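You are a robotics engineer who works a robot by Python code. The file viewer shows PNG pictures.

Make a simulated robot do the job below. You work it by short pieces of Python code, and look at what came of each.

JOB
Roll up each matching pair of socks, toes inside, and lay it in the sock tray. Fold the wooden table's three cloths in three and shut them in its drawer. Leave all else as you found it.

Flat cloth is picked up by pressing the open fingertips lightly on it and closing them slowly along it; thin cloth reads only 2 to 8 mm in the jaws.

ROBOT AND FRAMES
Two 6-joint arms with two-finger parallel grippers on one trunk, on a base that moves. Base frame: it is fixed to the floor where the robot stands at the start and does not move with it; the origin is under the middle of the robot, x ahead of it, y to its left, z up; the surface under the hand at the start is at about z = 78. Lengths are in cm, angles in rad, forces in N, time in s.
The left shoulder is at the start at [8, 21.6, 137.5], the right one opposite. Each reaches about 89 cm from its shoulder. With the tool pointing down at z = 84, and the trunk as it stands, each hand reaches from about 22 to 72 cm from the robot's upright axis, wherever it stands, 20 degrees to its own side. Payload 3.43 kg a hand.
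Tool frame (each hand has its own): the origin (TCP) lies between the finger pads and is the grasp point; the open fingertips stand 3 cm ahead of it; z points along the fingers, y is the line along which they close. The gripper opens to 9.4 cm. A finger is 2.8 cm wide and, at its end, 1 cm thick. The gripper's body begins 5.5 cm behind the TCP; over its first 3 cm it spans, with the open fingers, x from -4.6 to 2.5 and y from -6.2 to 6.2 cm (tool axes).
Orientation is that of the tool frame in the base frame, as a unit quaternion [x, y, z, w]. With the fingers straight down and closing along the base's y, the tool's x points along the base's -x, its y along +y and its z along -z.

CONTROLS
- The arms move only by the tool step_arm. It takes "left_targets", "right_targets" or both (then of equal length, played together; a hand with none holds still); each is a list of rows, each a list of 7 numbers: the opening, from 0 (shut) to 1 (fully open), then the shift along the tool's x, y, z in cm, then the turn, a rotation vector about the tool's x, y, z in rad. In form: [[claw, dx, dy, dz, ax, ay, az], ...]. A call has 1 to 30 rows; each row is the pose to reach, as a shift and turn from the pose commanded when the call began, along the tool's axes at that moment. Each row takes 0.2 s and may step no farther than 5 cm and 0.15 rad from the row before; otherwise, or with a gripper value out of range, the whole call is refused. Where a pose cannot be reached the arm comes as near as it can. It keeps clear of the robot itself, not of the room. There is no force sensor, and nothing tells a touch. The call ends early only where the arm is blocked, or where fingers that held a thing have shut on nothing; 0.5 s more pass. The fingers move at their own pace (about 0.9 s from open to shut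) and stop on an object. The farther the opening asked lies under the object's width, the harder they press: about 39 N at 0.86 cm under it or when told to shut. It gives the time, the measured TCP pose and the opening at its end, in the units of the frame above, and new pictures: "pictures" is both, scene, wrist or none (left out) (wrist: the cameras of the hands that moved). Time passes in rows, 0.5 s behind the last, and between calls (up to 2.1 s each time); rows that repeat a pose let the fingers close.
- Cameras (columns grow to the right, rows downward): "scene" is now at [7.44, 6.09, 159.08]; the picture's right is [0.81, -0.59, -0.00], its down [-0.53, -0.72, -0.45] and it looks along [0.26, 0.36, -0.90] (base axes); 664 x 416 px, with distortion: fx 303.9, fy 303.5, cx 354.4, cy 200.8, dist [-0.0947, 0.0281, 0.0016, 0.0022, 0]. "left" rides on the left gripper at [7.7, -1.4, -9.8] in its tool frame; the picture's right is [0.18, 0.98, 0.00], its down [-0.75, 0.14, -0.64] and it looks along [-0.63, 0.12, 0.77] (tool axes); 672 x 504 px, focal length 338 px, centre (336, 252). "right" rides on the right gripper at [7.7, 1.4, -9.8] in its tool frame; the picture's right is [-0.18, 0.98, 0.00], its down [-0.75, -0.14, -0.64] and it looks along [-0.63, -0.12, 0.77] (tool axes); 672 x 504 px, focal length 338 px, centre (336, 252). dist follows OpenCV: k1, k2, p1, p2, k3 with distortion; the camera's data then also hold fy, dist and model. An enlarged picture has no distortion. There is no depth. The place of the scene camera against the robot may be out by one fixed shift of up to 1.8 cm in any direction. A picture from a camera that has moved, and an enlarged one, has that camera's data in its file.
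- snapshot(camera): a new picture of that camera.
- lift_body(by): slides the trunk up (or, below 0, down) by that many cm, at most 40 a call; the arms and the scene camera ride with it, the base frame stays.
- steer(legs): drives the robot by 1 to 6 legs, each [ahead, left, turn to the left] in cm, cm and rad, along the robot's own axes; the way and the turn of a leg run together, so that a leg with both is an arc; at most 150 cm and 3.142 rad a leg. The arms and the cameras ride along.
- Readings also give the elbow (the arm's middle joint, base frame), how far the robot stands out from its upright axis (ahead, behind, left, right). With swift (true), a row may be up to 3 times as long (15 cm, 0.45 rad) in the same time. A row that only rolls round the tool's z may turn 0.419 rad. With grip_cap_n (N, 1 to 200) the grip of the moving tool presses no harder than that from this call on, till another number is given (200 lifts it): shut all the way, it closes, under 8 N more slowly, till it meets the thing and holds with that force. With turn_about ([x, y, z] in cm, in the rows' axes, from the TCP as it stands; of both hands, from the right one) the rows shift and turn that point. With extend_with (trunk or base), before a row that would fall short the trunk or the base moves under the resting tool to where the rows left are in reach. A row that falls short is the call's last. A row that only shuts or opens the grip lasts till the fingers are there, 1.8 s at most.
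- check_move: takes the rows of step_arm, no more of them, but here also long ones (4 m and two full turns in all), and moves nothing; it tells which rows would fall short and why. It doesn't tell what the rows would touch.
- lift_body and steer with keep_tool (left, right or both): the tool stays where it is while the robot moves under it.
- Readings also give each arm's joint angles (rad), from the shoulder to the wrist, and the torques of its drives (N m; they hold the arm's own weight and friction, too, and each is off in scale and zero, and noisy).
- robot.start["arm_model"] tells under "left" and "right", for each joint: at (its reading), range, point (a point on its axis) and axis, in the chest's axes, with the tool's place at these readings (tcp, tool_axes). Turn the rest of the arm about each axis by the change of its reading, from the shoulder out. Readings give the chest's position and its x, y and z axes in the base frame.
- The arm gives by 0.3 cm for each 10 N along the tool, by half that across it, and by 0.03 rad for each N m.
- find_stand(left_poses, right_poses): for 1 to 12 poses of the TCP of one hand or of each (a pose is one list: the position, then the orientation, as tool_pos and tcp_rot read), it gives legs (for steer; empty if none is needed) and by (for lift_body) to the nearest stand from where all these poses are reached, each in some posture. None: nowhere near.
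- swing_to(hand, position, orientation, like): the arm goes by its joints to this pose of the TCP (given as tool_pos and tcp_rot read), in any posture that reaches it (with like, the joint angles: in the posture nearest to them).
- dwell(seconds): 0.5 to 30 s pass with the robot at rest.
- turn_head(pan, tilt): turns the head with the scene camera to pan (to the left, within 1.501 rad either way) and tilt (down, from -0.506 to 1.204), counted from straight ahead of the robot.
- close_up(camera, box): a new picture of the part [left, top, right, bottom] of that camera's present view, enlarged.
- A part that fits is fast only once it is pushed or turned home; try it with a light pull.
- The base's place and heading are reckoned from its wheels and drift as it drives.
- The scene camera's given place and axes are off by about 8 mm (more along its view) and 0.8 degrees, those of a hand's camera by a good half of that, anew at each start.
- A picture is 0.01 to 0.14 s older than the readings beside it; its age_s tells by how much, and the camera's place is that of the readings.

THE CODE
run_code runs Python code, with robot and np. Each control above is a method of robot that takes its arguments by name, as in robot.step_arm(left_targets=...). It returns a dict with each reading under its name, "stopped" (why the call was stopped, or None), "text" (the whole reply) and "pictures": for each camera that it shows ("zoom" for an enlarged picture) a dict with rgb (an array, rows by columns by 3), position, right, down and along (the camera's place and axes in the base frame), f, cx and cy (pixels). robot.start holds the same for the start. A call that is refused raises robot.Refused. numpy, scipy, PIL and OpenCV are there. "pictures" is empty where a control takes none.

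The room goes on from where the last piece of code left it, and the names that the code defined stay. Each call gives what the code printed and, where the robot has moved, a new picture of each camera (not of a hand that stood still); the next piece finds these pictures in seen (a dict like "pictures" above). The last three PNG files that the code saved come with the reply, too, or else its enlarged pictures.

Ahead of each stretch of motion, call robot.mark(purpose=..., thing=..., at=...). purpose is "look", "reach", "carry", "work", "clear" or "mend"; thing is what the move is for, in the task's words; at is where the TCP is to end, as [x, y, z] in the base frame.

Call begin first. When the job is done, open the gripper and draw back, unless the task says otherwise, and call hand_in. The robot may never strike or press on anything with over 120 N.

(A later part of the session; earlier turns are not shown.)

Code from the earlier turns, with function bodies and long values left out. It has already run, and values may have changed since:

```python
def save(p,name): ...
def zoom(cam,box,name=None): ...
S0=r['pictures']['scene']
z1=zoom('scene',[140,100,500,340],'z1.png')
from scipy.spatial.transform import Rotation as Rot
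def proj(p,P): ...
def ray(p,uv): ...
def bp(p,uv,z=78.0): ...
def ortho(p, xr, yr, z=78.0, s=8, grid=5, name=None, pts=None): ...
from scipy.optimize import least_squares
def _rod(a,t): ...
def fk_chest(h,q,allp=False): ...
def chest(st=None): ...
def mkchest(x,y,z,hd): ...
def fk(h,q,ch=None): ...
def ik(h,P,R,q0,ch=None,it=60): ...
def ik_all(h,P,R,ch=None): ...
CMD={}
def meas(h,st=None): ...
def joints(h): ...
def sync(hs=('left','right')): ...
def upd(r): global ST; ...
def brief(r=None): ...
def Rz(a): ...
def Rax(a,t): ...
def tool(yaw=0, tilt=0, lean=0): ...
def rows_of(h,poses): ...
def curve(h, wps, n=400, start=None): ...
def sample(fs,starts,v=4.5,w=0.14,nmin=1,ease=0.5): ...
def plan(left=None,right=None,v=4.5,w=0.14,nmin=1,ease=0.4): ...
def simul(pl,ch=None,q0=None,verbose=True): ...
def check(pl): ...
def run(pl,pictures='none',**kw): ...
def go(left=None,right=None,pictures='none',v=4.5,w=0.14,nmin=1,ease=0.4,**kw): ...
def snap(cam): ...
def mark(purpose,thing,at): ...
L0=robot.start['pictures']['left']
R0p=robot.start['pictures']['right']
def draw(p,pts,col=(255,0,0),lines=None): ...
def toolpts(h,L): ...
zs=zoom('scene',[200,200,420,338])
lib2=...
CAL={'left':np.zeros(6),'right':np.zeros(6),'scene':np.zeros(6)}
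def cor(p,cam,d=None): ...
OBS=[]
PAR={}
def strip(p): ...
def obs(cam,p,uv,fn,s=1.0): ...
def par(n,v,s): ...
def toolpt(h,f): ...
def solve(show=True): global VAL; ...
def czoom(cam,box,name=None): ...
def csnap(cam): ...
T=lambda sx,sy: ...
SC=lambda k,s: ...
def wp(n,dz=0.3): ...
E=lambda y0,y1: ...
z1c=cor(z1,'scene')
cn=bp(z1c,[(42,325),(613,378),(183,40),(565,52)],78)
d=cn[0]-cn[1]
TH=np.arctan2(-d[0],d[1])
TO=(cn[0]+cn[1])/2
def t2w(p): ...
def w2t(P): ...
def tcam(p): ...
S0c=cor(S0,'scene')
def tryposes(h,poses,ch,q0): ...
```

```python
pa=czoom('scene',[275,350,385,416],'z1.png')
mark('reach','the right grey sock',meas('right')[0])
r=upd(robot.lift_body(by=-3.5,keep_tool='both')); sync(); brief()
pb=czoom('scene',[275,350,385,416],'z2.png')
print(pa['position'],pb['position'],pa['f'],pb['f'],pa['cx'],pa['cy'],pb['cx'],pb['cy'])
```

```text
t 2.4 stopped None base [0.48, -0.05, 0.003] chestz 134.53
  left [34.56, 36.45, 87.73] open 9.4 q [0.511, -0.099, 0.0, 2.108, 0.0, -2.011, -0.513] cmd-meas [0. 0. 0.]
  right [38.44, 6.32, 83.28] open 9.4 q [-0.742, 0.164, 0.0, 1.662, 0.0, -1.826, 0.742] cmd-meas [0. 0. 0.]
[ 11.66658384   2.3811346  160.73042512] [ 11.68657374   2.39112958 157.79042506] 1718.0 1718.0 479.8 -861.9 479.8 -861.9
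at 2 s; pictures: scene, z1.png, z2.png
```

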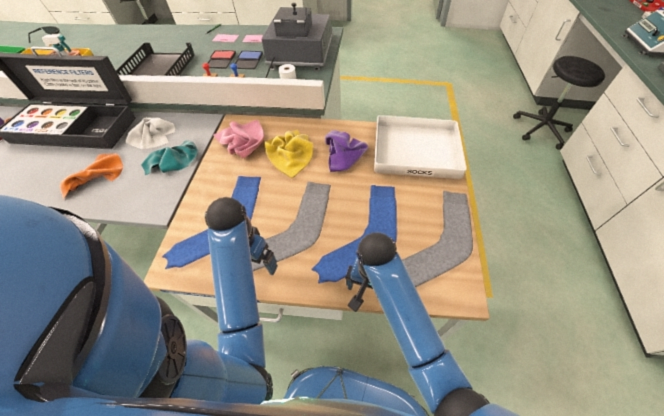

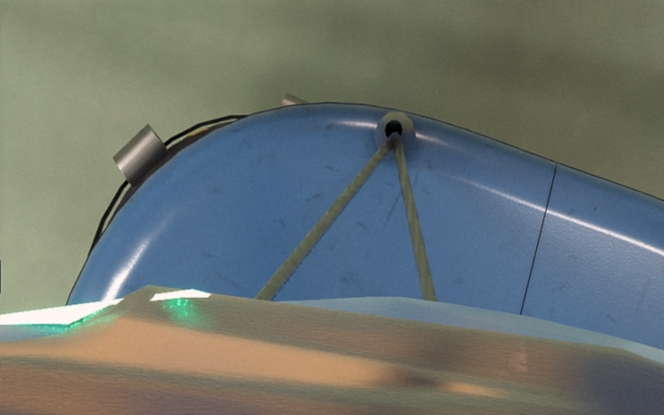

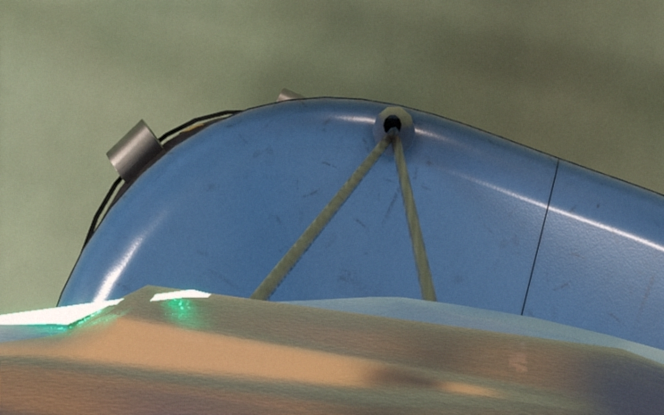

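```python
def tri(obsl):
    A=np.zeros((3,3));b=np.zeros(3)
    for p,uv in obsl:
        d=ray(p,uv)[0];d/=np.linalg.norm(d);M=np.eye(3)-np.outer(d,d);A+=M;b+=M@p['position']
    return np.linalg.solve(A,b)
hs=[tri([(pa,a),(pb,b)]) for a,b in[((113,158),(106,153)),((394,129),(392,124)),((148,123),(142,119))]]
print(hs)
def base_t():
    x,y,h=ST['robot x, y, heading']; return np.r_[w2t([x,y,0])[:2],h-TH]
def leg_to(u,v,hd=0):
    x,y,h=ST['robot x, y, heading']; G=t2w([u,v,0]); d=(Rz(h).T@(G-np.array([x,y,0])))[:2]; th=TH+hd-h
    if abs(th)>1e-4:
        V=np.array([[np.sin(th),-(1-np.cos(th))],[1-np.cos(th),np.sin(th)]])/th; d=np.linalg.solve(V,d)
    return [float(d[0]),float(d[1]),float(th)]
def drive(u,v,hd=0,**kw):
    r=upd(robot.steer(legs=[leg_to(u,v,hd)],**kw)); sync(); print('stopped',r['stopped'],'base in table frame',base_t()); return r
if np.mean([h[2] for h in hs])<50:
    mark('reach','the right grey sock',t2w([13,-16,83.3]))
    r=drive(-24.5,-22); brief()
```

```text
[array([15.22163322, 29.21318158, 25.28755033]), array([21.78847368, 10.87454774, 36.23133805]), array([18.69432044, 31.42791114,  6.05498066])]
stopped None base in table frame [-2.50755657e+01 -2.17610738e+01  4.83562709e-03]
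t 4.4 stopped None base [10.79, -5.55, 0.228] chestz 134.59
  left [36.19, 37.74, 87.69] open 9.4 q [0.511, -0.099, 0.0, 2.107, 0.0, -2.007, -0.513] cmd-meas [0. 0. 0.]
  right [46.81, 9.28, 83.22] open 9.4 q [-0.742, 0.166, 0.0, 1.658, 0.0, -1.822, 0.742] cmd-meas [0. 0. 0.]
at 4 s; pictures: scene, right, left
```

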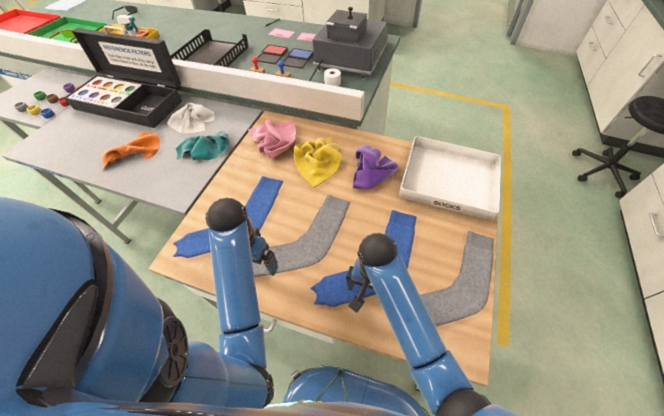

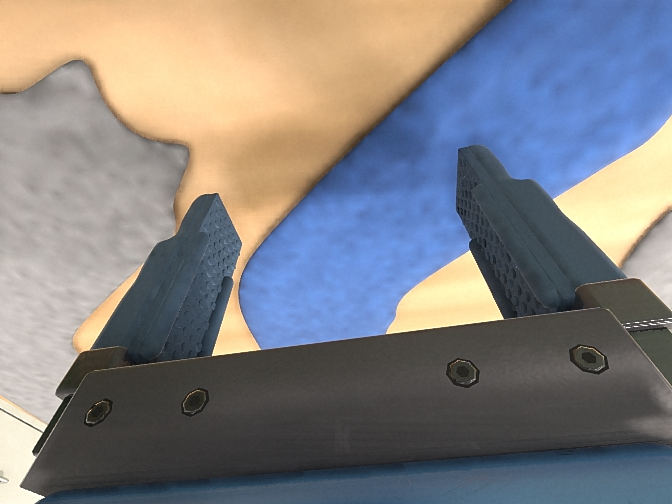

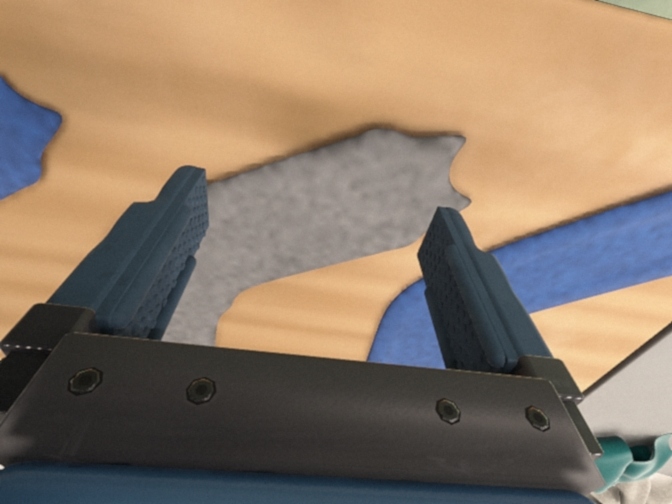

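```python
def meas(h,st=None):
    st=st or ST
    return w2t(st[h+'_tool_pos']),Rz(-TH)@Rot.from_quat(st[h+'_tcp_rot']).as_matrix()
def chest(st=None):
    st=st or ST
    return w2t(st['chest position']),Rz(-TH)@np.array(st['chest axes']).T
def mark(purpose,thing,at): robot.mark(purpose=purpose,thing=thing,at=[round(float(x),1) for x in t2w(at)])
def czoom(cam,box,name=None): 
    raw=tcam(zoom(cam,box,name)); p=cor(raw,cam); p['raw']=strip(raw); return p
def csnap(cam):
    raw=tcam(snap(cam)); p=cor(raw,cam); p['raw']=strip(raw); return p
def cseen(cam):
    raw=tcam(seen[cam]); p=cor(raw,cam); p['raw']=strip(raw); return p
def brief():
    r=ST
    print('t',r['t'],'stopped',r['stopped'],'base',np.round(base_t(),2),'chestz',r['chest position'][2])
    for h in('left','right'):
        P=meas(h)[0]; print(' ',h,np.round(P,2),'open',r[h+'_opening'],'q',r[h+'_joint angles'],'cmd-meas',np.round(CMD[h][0]-P,2),'tq',r[h+'_joint torques'])
def view(cam,c,half,name=None,z=78.3):
    # enlarged picture around a table-frame point
    p=csnap(cam); c=np.r_[c,z][:3]
    uv=proj(p,[c+np.array([a,b,0])*half for a in(-1,1) for b in(-1,1)])
    H,W=p['rgb'].shape[:2]; lo=uv.min(0);hi=uv.max(0); m=(lo+hi)/2; w=max(hi[0]-lo[0],(hi[1]-lo[1])*W/H,W/6.); w=min(w,W-1); hh=w*H/W
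    x0=np.clip(m[0]-w/2,0,W-w);y0=np.clip(m[1]-hh/2,0,H-hh)
    return czoom(cam,[int(x0),int(y0),int(x0+w),int(y0+hh)],name)
def top(c,half,name,cam='scene',z=78.3,grid=2,pts=None,size=760):
    p=view(cam,c,half,None,z); ortho(p,(c[0]-half,c[0]+half),(c[1]-half,c[1]+half),z=z,s=size/2/half,grid=grid,name=name,pts=pts); return p
sync()
p=top((25,-33),20,'o1.png'); 
pr=csnap('right'); ortho(pr,(0,30),(-40,-5),z=78.3,s=20,grid=2,name='o2.png')
pl=csnap('left'); ortho(pl,(0,30),(-10,35),z=78.3,s=20,grid=2,name='o3.png')
brief()
```

```text
t 4.4 stopped None base [-25.08 -21.76   0.  ] chestz 134.59
  left [ 9.28 14.83 87.69] open 9.4 q [0.511, -0.099, 0.0, 2.107, 0.0, -2.007, -0.513] cmd-meas [0. 0. 0.] tq [0.04, 6.83, 0.39, 6.23, -0.11, -0.08, -0.02]
  right [ 13.33 -15.27  83.22] open 9.4 q [-0.742, 0.166, 0.0, 1.658, 0.0, -1.822, 0.742] cmd-meas [0. 0. 0.] tq [-0.2, 7.46, -0.4, 8.8, 0.16, -0.18, -0.02]
at 4 s; pictures: o1.png, o2.png, o3.png
```

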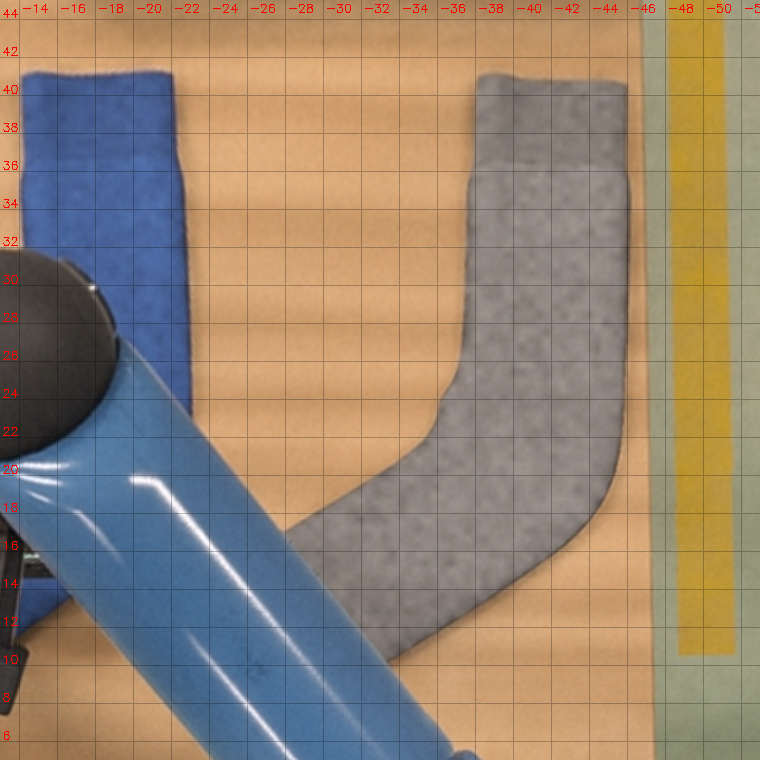

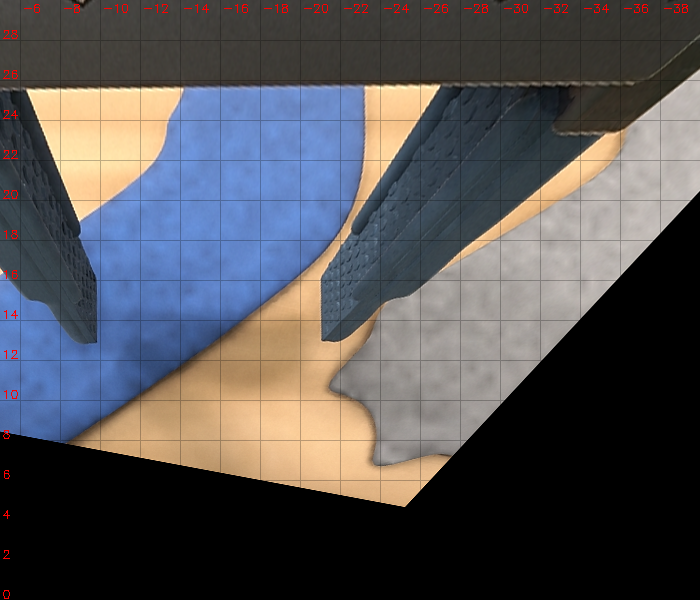

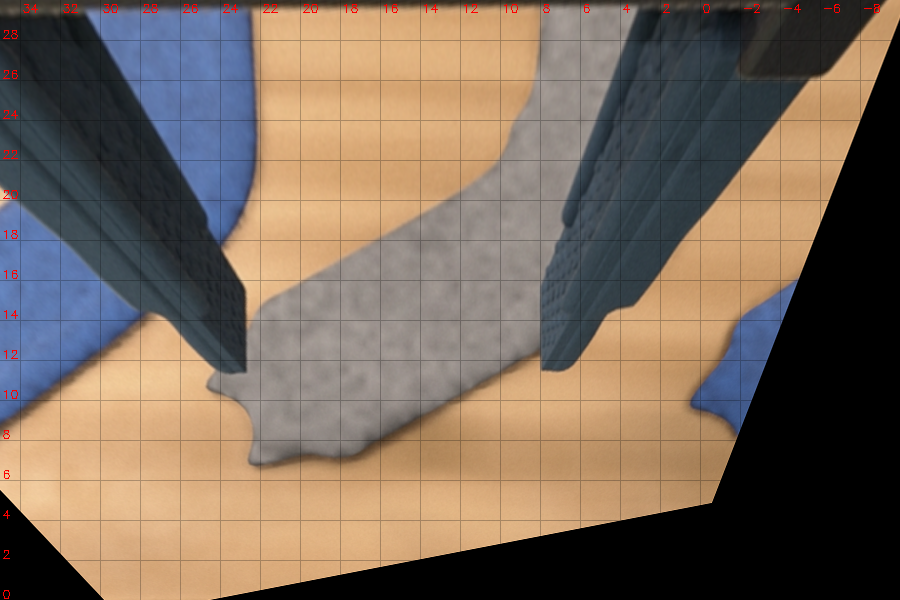

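```python
YF=0.50
pl=plan(left=[((11,-8,88),tool(0.3),0.7),((10.8,-26.5,83.0),tool(YF),0.48)],
        right=[((27,-33,87),tool(0.95),0.7),((37.5,-42,83.0),tool(np.pi/2),0.48)])
simul(pl); c=check(pl)
```

```text
left rows 14 ik err 0.21 max dq 0.17 end [-0.76  0.09  0.    1.75 -0.   -1.83  1.25]
right rows 14 ik err 0.00 max dq 0.20 end [-0.02  0.57  0.    1.05 -0.   -1.61 -1.55]
every row is in reach
at 4 s; pictures: scene
```

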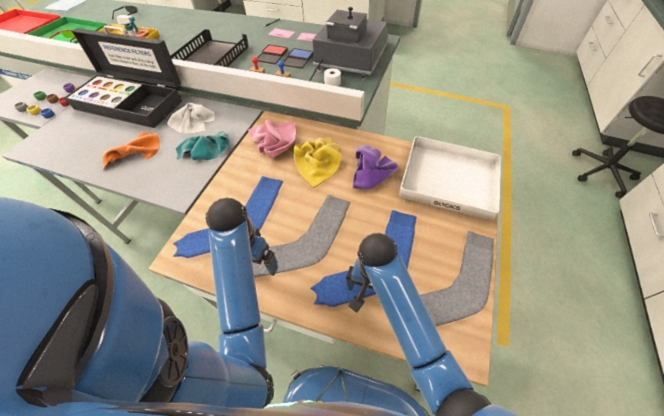

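```python
mark('reach','toe and cuff of the right grey sock',(37.5,-42,83))
pl=plan(left=[((11,-8,87),tool(0.3),0.7),((10.8,-26.5,83.0),tool(YF),0.48)],
        right=[((27,-33,87),tool(0.95),0.7),((37.5,-42,83.0),tool(np.pi/2),0.48)])
r=run(pl); brief()
def tips(h,g=None):
    P,R=meas(h); o=(ST[h+'_opening'] if g is None else g)/2
    return [P+R@np.array([x,s*(o+t),3]) for x in(-1.4,1.4) for s in(-1,1) for t in(0,1)]
ortho(csnap('right'),(26,48),(-52,-30),z=78.3,s=28,grid=2,name='o2.png',pts=tips('right'))
ortho(csnap('left'),(0,24),(-40,-16),z=78.3,s=28,grid=2,name='o3.png',pts=tips('left'))
```

```text
t 8.1 stopped None base [-25.1  -21.76   0.  ] chestz 134.59
  left [ 10.72 -26.49  83.01] open 4.39 q [-0.761, 0.084, 0.0, 1.752, 0.0, -1.833, 1.25] cmd-meas [ 0.08 -0.01 -0.01] tq [-0.28, 10.0, 0.42, 6.43, -0.03, 0.07, -0.01]
  right [ 37.41 -42.02  83.08] open 4.5 q [-0.019, 0.56, 0.0, 1.056, -0.003, -1.611, -1.546] cmd-meas [ 0.09  0.02 -0.08] tq [-0.57, 11.82, -0.12, 9.12, 0.02, -0.19, 0.02]
at 8 s; pictures: scene, right, left, o2.png, o3.png
```

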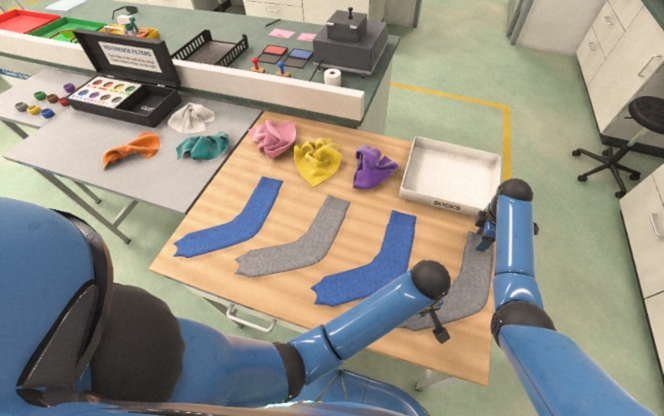

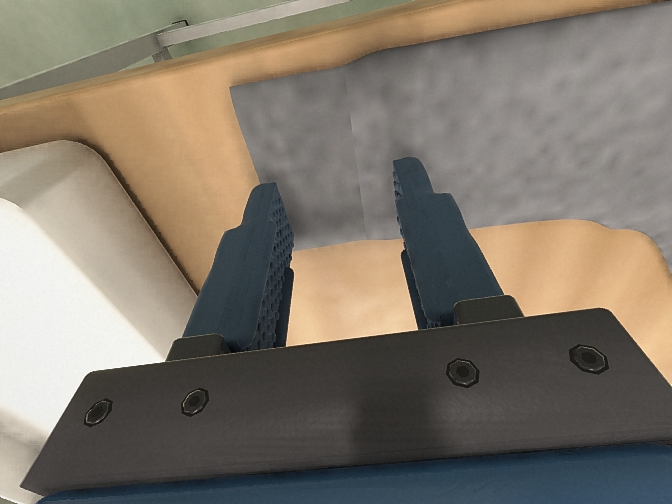

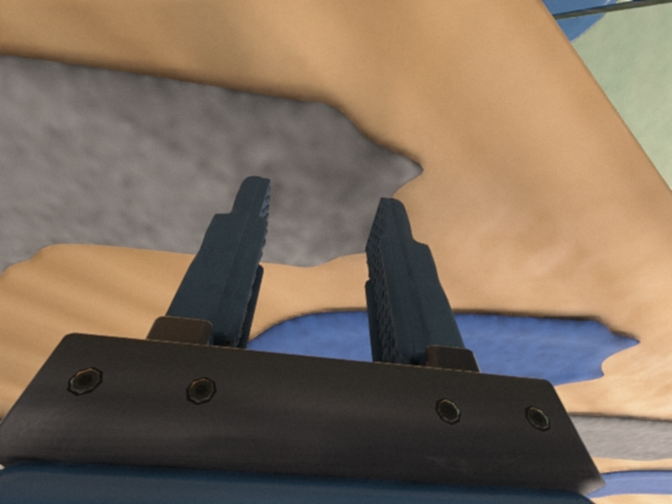

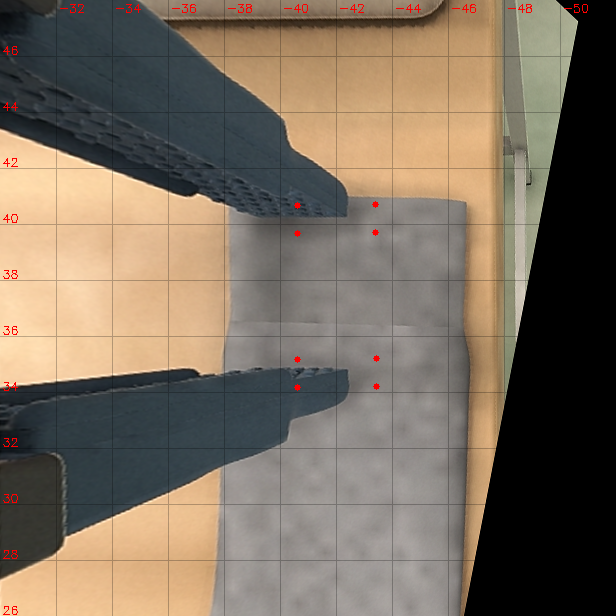

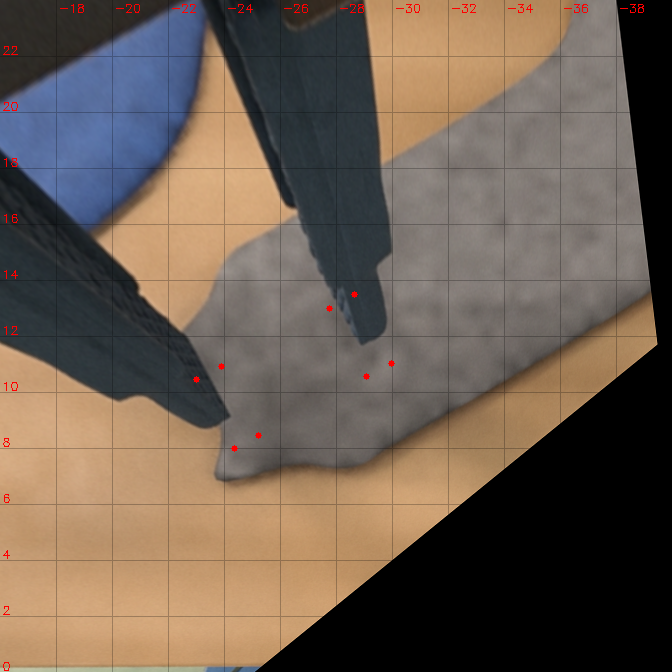

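```python
mark('reach','toe and cuff of the right grey sock',(37.5,-42.2,81))
r=go(left=[((10.9,-26.6,81.05),None,None)],right=[((37.5,-42.2,81.05),None,None)],nmin=4); brief()
a=czoom('right',[200,90,480,300],'z1.png');b=czoom('left',[200,90,480,300],'z2.png')
```

```text
t 9.4 stopped None base [-25.1  -21.76   0.  ] chestz 134.6
  left [ 10.75 -26.57  81.22] open 4.39 q [-0.761, 0.08, 0.0, 1.698, 0.0, -1.773, 1.25] cmd-meas [ 0.15 -0.03 -0.17] tq [0.79, 8.19, 0.38, 5.54, -0.1, -0.12, -0.08]
  right [ 37.39 -42.17  81.31] open 4.5 q [-0.016, 0.569, 0.0, 0.984, -0.003, -1.546, -1.55] cmd-meas [ 0.11 -0.03 -0.26] tq [-0.02, 10.59, -0.3, 8.32, -0.08, -0.3, 0.0]
at 9 s; pictures: scene, right, left, z1.png, z2.png
```

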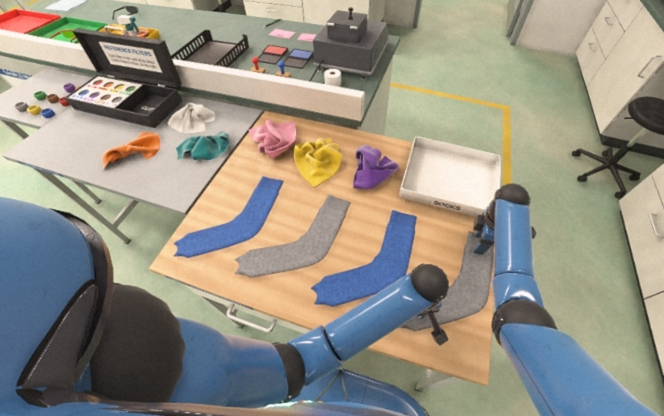

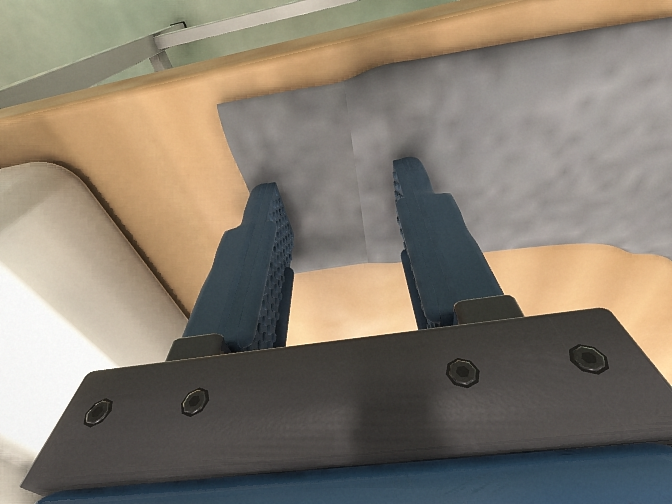

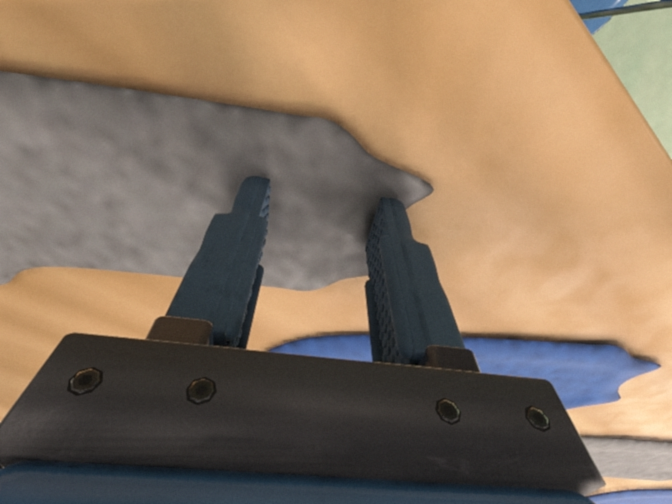

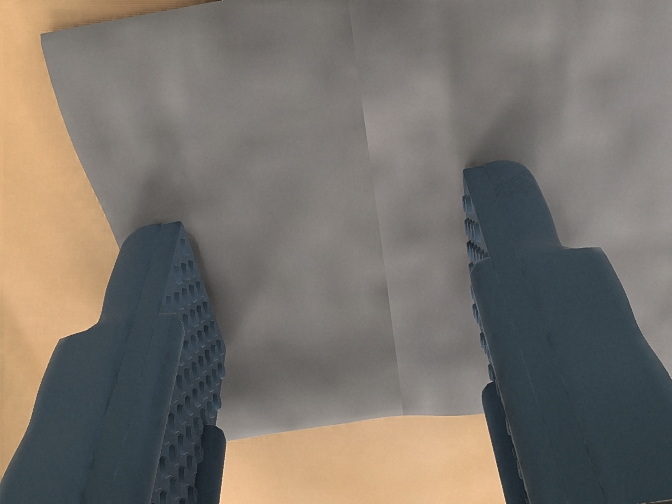

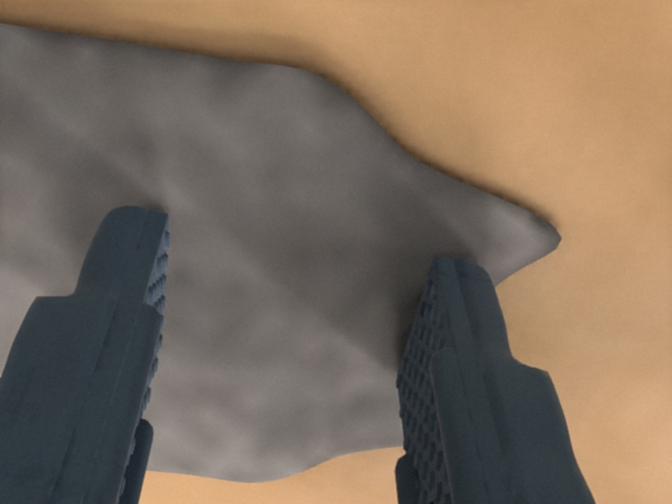

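```python
r=go(left=[(None,None,0.0,6),(None,None,0.0,1)],right=[(None,None,0.0,6),(None,None,0.0,1)],nmin=8,ease=0); brief()
a=czoom('right',[200,90,480,300],'z1.png');b=czoom('left',[200,90,480,300],'z2.png')
```

```text
t 17.2 stopped None base [-25.1  -21.76   0.  ] chestz 134.59
  left [ 10.83 -26.6   81.26] open 0.32 q [-0.761, 0.084, 0.0, 1.696, -0.002, -1.777, 1.25] cmd-meas [ 0.07 -0.   -0.21] tq [0.05, 9.01, 0.42, 5.53, 0.06, -0.06, -0.05]
  right [ 37.37 -42.15  81.3 ] open 0.72 q [-0.016, 0.572, 0.0, 0.979, -0.003, -1.55, -1.548] cmd-meas [ 0.13 -0.05 -0.25] tq [-0.15, 11.19, -0.35, 7.92, -0.1, -0.09, 0.0]
at 17 s; pictures: scene, right, left, z1.png, z2.png
```

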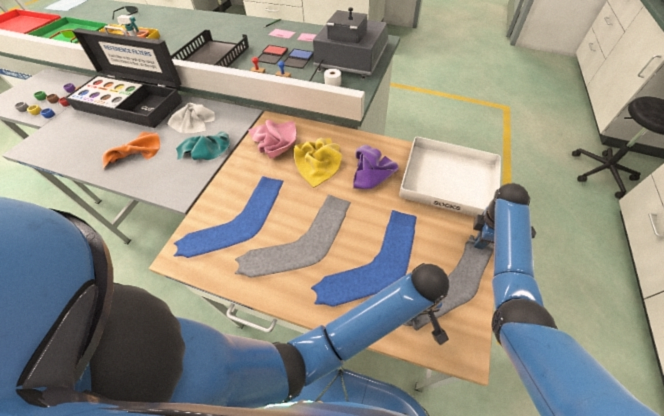

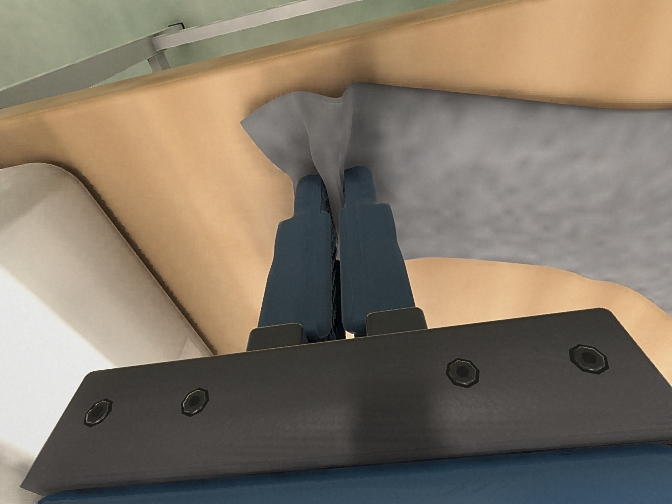

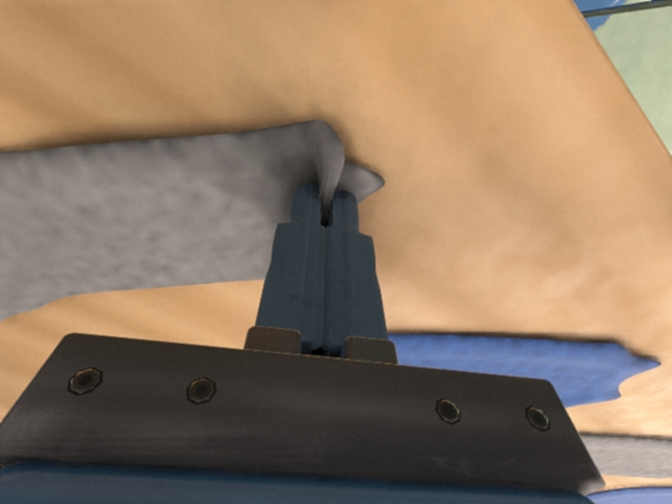

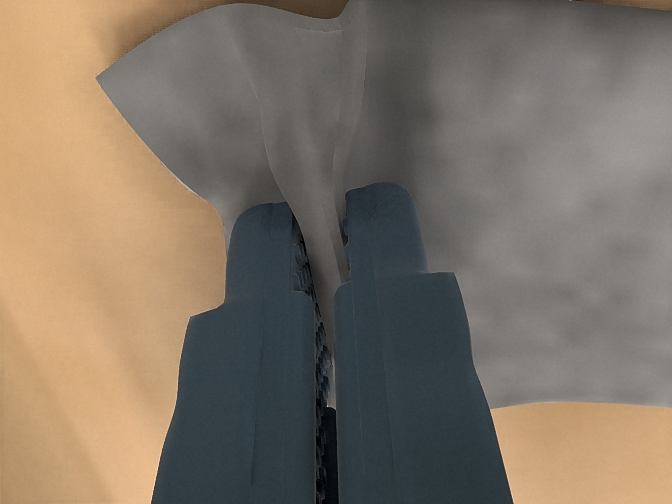

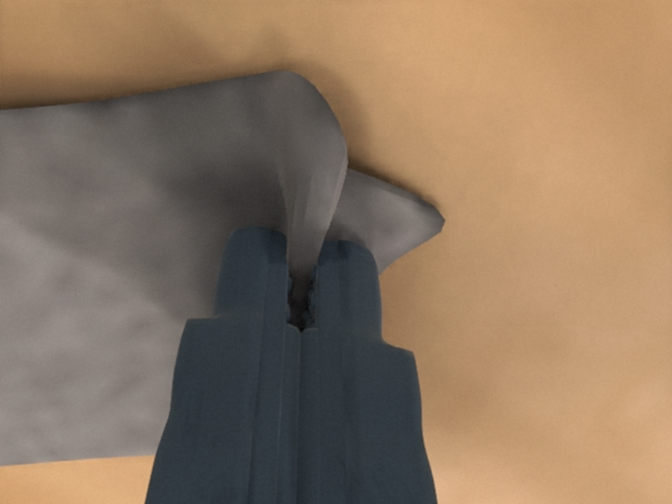

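```python
p=top((25,-33),20,'o1.png')
def outward(h,P,R,ang):
    c,C=chest(); sh=c+C@np.array([8,21.6 if h=='left' else -21.6,0]); d=np.array(P,float)-sh; d[2]=0; d/=np.linalg.norm(d)
    return Rax([d[1],-d[0],0],ang)@R
Pl=(12.5,-26.5,92.5);Pr=(36.0,-40.0,92.5)
pl=plan(left=[((11.2,-26.7,84),None,0),(Pl,outward('left',Pl,tool(YF),0.2),0)],right=[((37.0,-41.8,84),None,0),(Pr,tool(np.pi/2),0)],v=2.5)
simul(pl)
mark('carry','the right grey sock onto its mate',Pr)
r=run(pl); brief()
a=view('scene',(25,-33),22,'z1.png',z=84)
```

```text
left rows 6 ik err 0.00 max dq 0.08 end [-0.73  0.09  0.    2.04  0.   -1.93  1.22]
right rows 6 ik err 0.00 max dq 0.09 end [-0.06  0.55  0.    1.37  0.   -1.92 -1.51]
t 18.9 stopped None base [-25.1  -21.76   0.  ] chestz 134.59
  left [ 12.31 -26.43  92.58] open 0.32 q [-0.733, 0.086, 0.0, 2.051, -0.003, -1.941, 1.22] cmd-meas [ 0.19 -0.07 -0.08] tq [-0.25, 10.52, 0.42, 6.0, -0.06, 0.3, 0.01]
  right [ 35.85 -39.94  92.63] open 0.32 q [-0.059, 0.545, 0.0, 1.384, -0.003, -1.927, -1.506] cmd-meas [ 0.15 -0.06 -0.13] tq [-0.39, 12.0, -0.38, 8.7, 0.04, -0.2, 0.01]
at 20 s; pictures: scene, right, left, o1.png, z1.png
```

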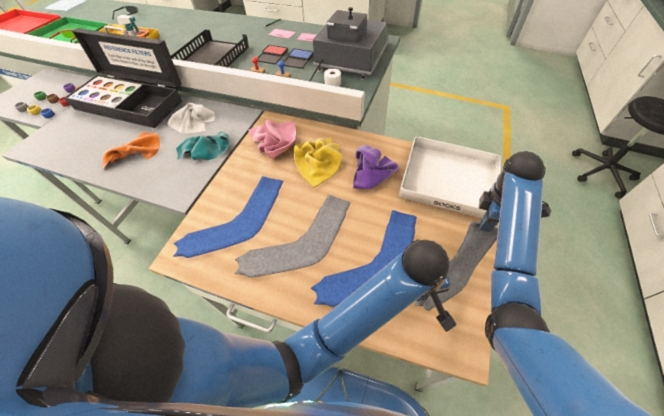

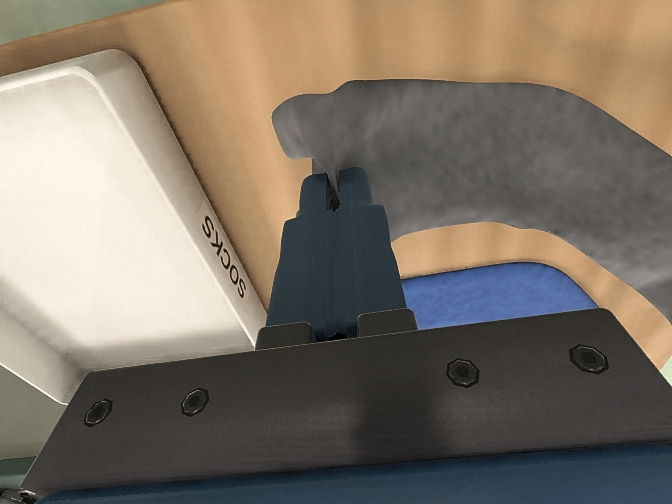

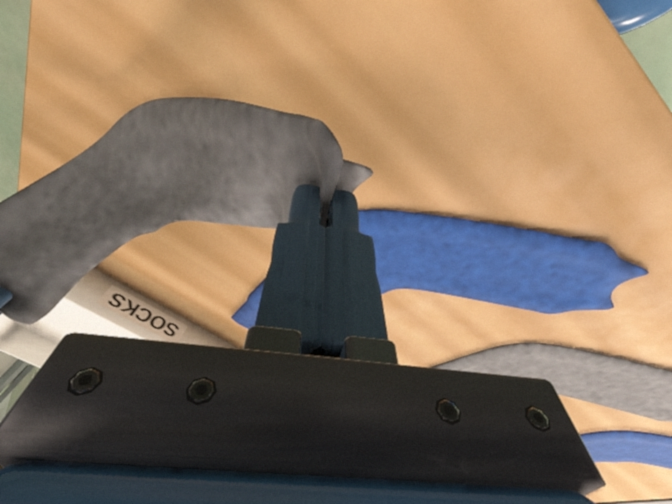

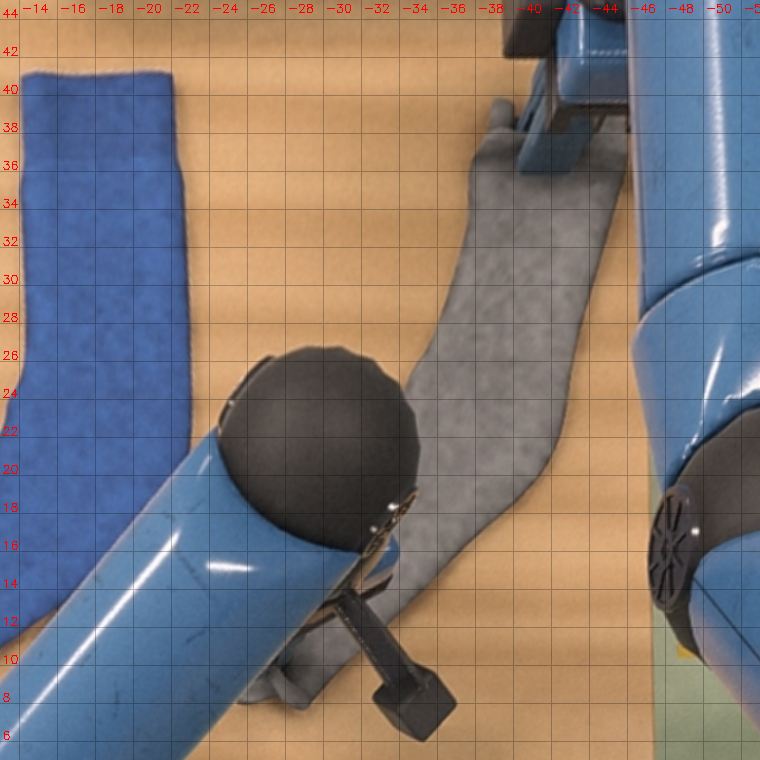

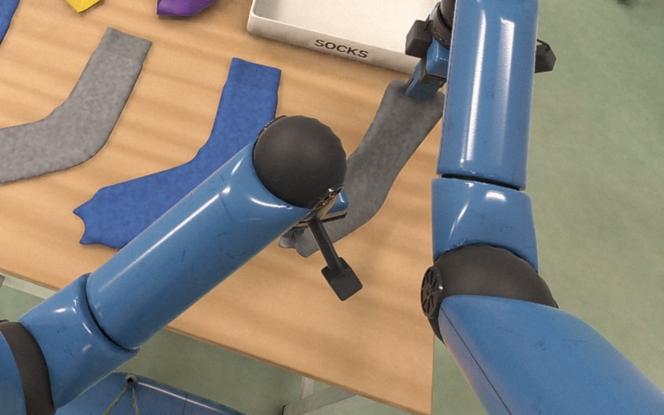

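```python
pl_=csnap('left');pr_=csnap('right')
for o in ([(pl_,(150,101)),(pr_,(550,88))],[(pl_,(150,101)),(a,(372,222))],[(pr_,(550,88)),(a,(372,222))],[(pl_,(150,228)),(pr_,(520,228))]):
    print(tri(o))
```

```text
[ 22.0508606  -38.90697491  78.70503358]
[ 19.08348976 -37.56502391  82.4440328 ]
[ 21.3166692  -38.62234496  77.51504504]
[ 25.82720704 -33.49081477  85.48605459]
at 22 s; pictures: none, as the robot has not moved
```

```python
Pl=(12.0,-25.0,97.5);Pr=(36.0,-39.5,97.5)
pl=plan(left=[(Pl,outward('left',Pl,tool(YF),0.36),0)],right=[(Pr,outward('right',Pr,tool(np.pi/2),0.12),0)],v=2.5)
simul(pl)
r=run(pl); brief()
a=view('scene',(25,-33),16,'z1.png',z=86)
```

```text
left rows 3 ik err 0.00 max dq 0.08 end [-0.71  0.03  0.    2.26  0.   -1.93  1.2 ]
right rows 3 ik err 0.00 max dq 0.08 end [-0.07  0.53  0.    1.57  0.   -1.98 -1.5 ]
t 25.7 stopped None base [-25.1  -21.76   0.  ] chestz 134.59
  left [ 11.91 -24.94  97.5 ] open 0.32 q [-0.712, 0.03, 0.0, 2.264, -0.003, -1.934, 1.206] cmd-meas [ 0.09 -0.06  0.  ] tq [-0.19, 9.08, 0.35, 5.74, -0.07, 0.54, -0.04]
  right [ 35.85 -39.51  97.54] open 0.32 q [-0.065, 0.525, 0.0, 1.576, 0.002, -1.986, -1.497] cmd-meas [ 0.15  0.01 -0.04] tq [-0.43, 12.17, -0.34, 8.16, 0.03, 0.01, 0.02]
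at 26 s; pictures: scene, right, left, z1.png
```

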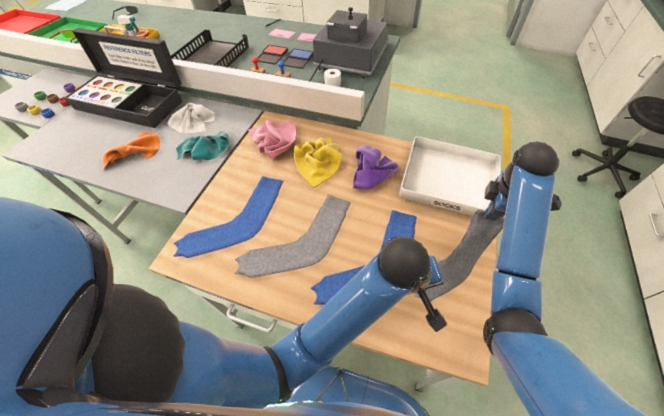

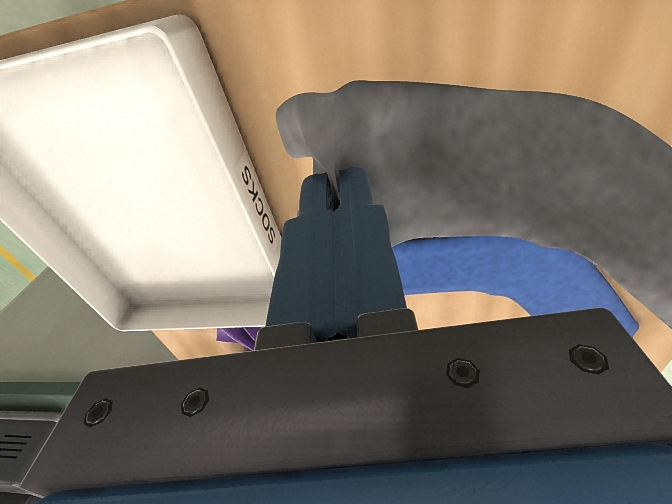

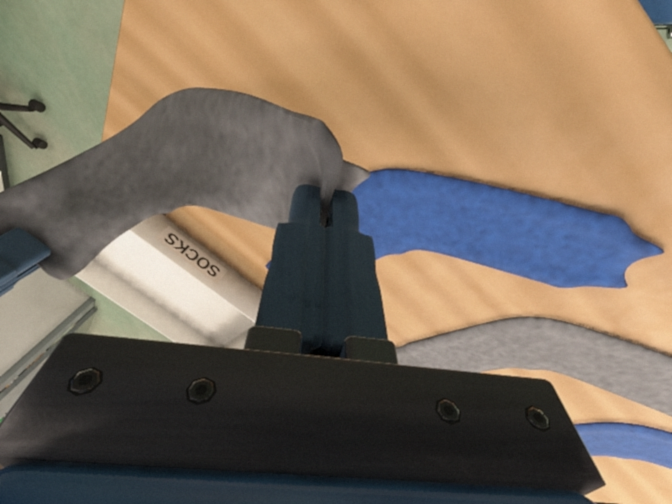

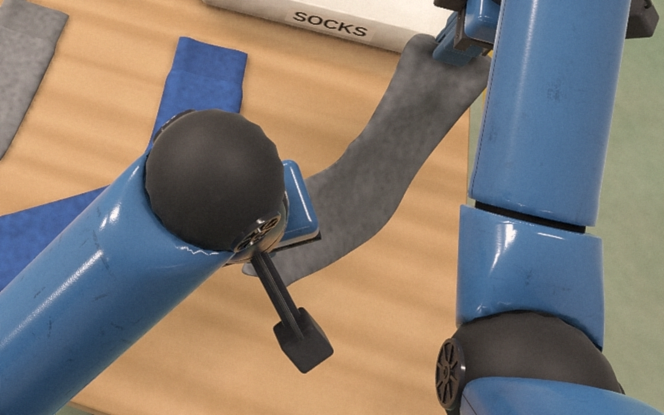

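```python
pl_=csnap('left');pr_=csnap('right')
print(tri([(pl_,(175,93)),(pr_,(585,97)),(a,(385,225))]),tri([(pl_,(175,207)),(pr_,(535,238)),(a,(335,165))]))
mark('carry','the right grey sock onto its mate',(36,-12.5,97.5))
r=drive(-24.8,5); brief()
p=top((25,10),22,'o1.png')
```

```text
[ 22.5736123  -38.03973188  84.3378147 ] [ 25.28760891 -32.0779686   89.7576975 ]
stopped None base in table frame [-2.50163018e+01  4.20983665e+00  8.35627091e-04]
t 28.7 stopped None base [-25.02   4.21   0.  ] chestz 134.59
  left [11.91  1.01 97.55] open 0.32 q [-0.714, 0.03, 0.0, 2.265, -0.003, -1.936, 1.208] cmd-meas [0. 0. 0.] tq [0.42, 8.41, 0.44, 6.22, 0.08, 0.59, -0.07]
  right [ 35.82 -13.6   97.63] open 0.32 q [-0.068, 0.522, 0.0, 1.583, -0.003, -1.983, -1.496] cmd-meas [0. 0. 0.] tq [-0.23, 11.98, -0.05, 8.67, -0.12, -0.01, 0.06]
at 29 s; pictures: scene, right, left, o1.png
```

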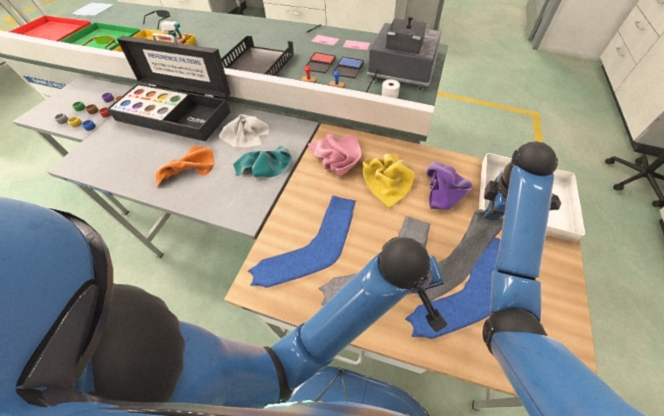

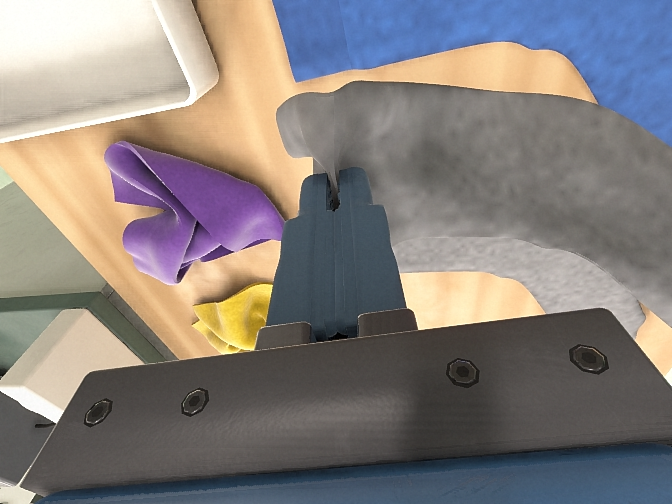

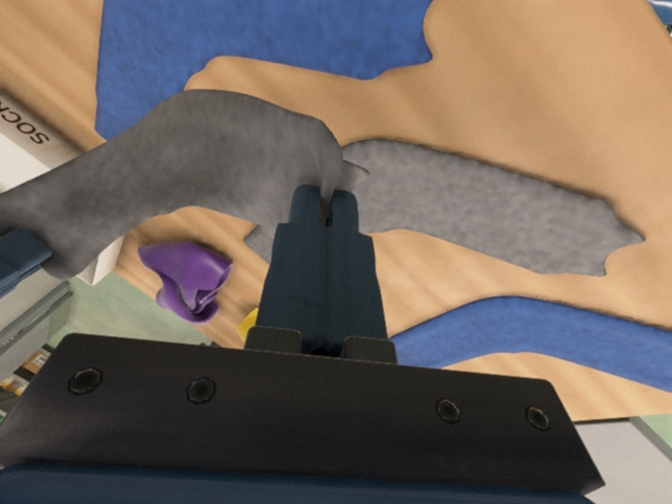

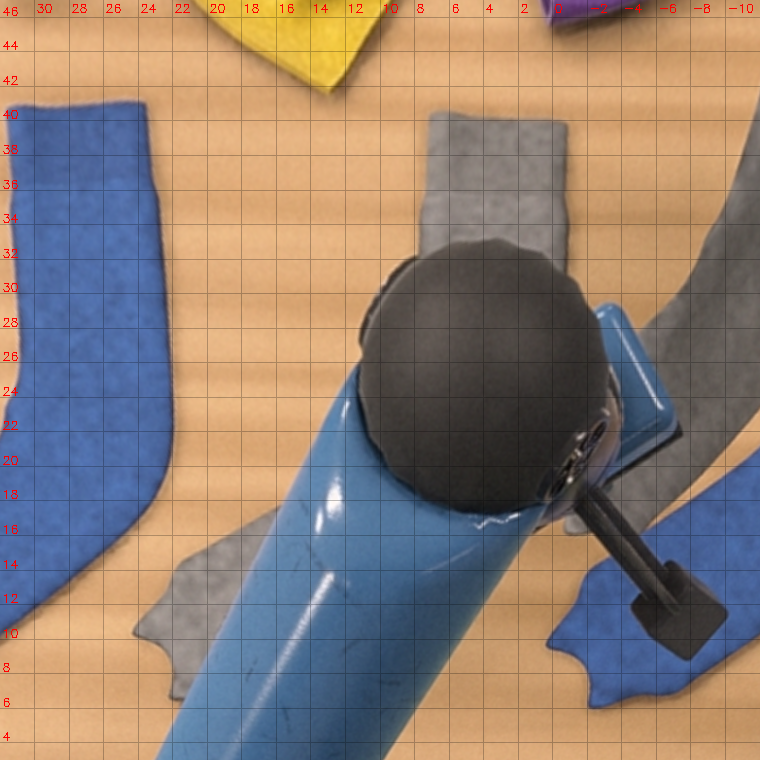

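```python
pl_=csnap('left');pr_=csnap('right')
print(bp(pl_,[(645,239),(606,274),(372,140),(244,239)],78.3))
FL=np.array([11.5,17.7,81.75]);FR=np.array([34.9,3.15,81.75]); nh=np.array([-0.53,-0.85,0])
def up(z): return np.array([0,0,z])
def land(F,h,R,t0):
    w=[]
    for lat,z,t in((6.0,12.5,t0),(5.0,9.8,t0*0.7),(2.0,7.0,t0*0.3),(0.4,3.5,0),(0,0,0)):
        P=F+nh*lat+up(z); w.append((P,outward(h,P,R,t),0))
    return w
wl=land(FL,'left',tool(YF),0.30);wr=land(FR,'right',tool(np.pi/2),0.03)
for w in(wl,wr):
    for i,s in enumerate((4,1.3,1.6,1.5,1.5)): w[i]=w[i]+(s,)
pl=plan(left=wl,right=wr,v=2.6); simul(pl)
mark('carry','the right grey sock onto its mate',FR)
r=run(pl); brief()
p=top((24,10),20,'o1.png')
```

```text
[[ 6.66032197 22.22773976 78.3       ]
 [10.4591137  24.42811302 78.3       ]
 [17.25749967  1.4063119  78.3       ]
 [40.15309456 -1.18768753 78.3       ]]
left rows 14 ik err 0.00 max dq 0.07 end [-0.28 -0.16  0.    1.97 -0.   -1.81  0.78]
right rows 14 ik err 0.43 max dq 0.11 end [-0.37  0.63  0.    0.9   0.   -1.52 -1.2 ]
t 29.7 stopped None base [-25.01   4.19   0.  ] chestz 134.59
  left [ 9.44  7.73 96.75] open 0.32 q [-0.592, -0.131, 0.0, 2.414, 0.016, -1.951, 1.094] cmd-meas [  2.06   9.97 -15.  ] tq [-0.15, 6.08, 0.34, 5.71, -0.04, 0.34, 0.0]
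  right [33.42 -7.64 96.74] open 0.32 q [-0.194, 0.485, 0.0, 1.618, -0.01, -2.007, -1.374] cmd-meas [  1.48  10.79 -14.99] tq [-0.79, 10.82, -0.17, 8.77, 0.06, -0.09, -0.01]
at 30 s; pictures: scene, right, left, o1.png
```

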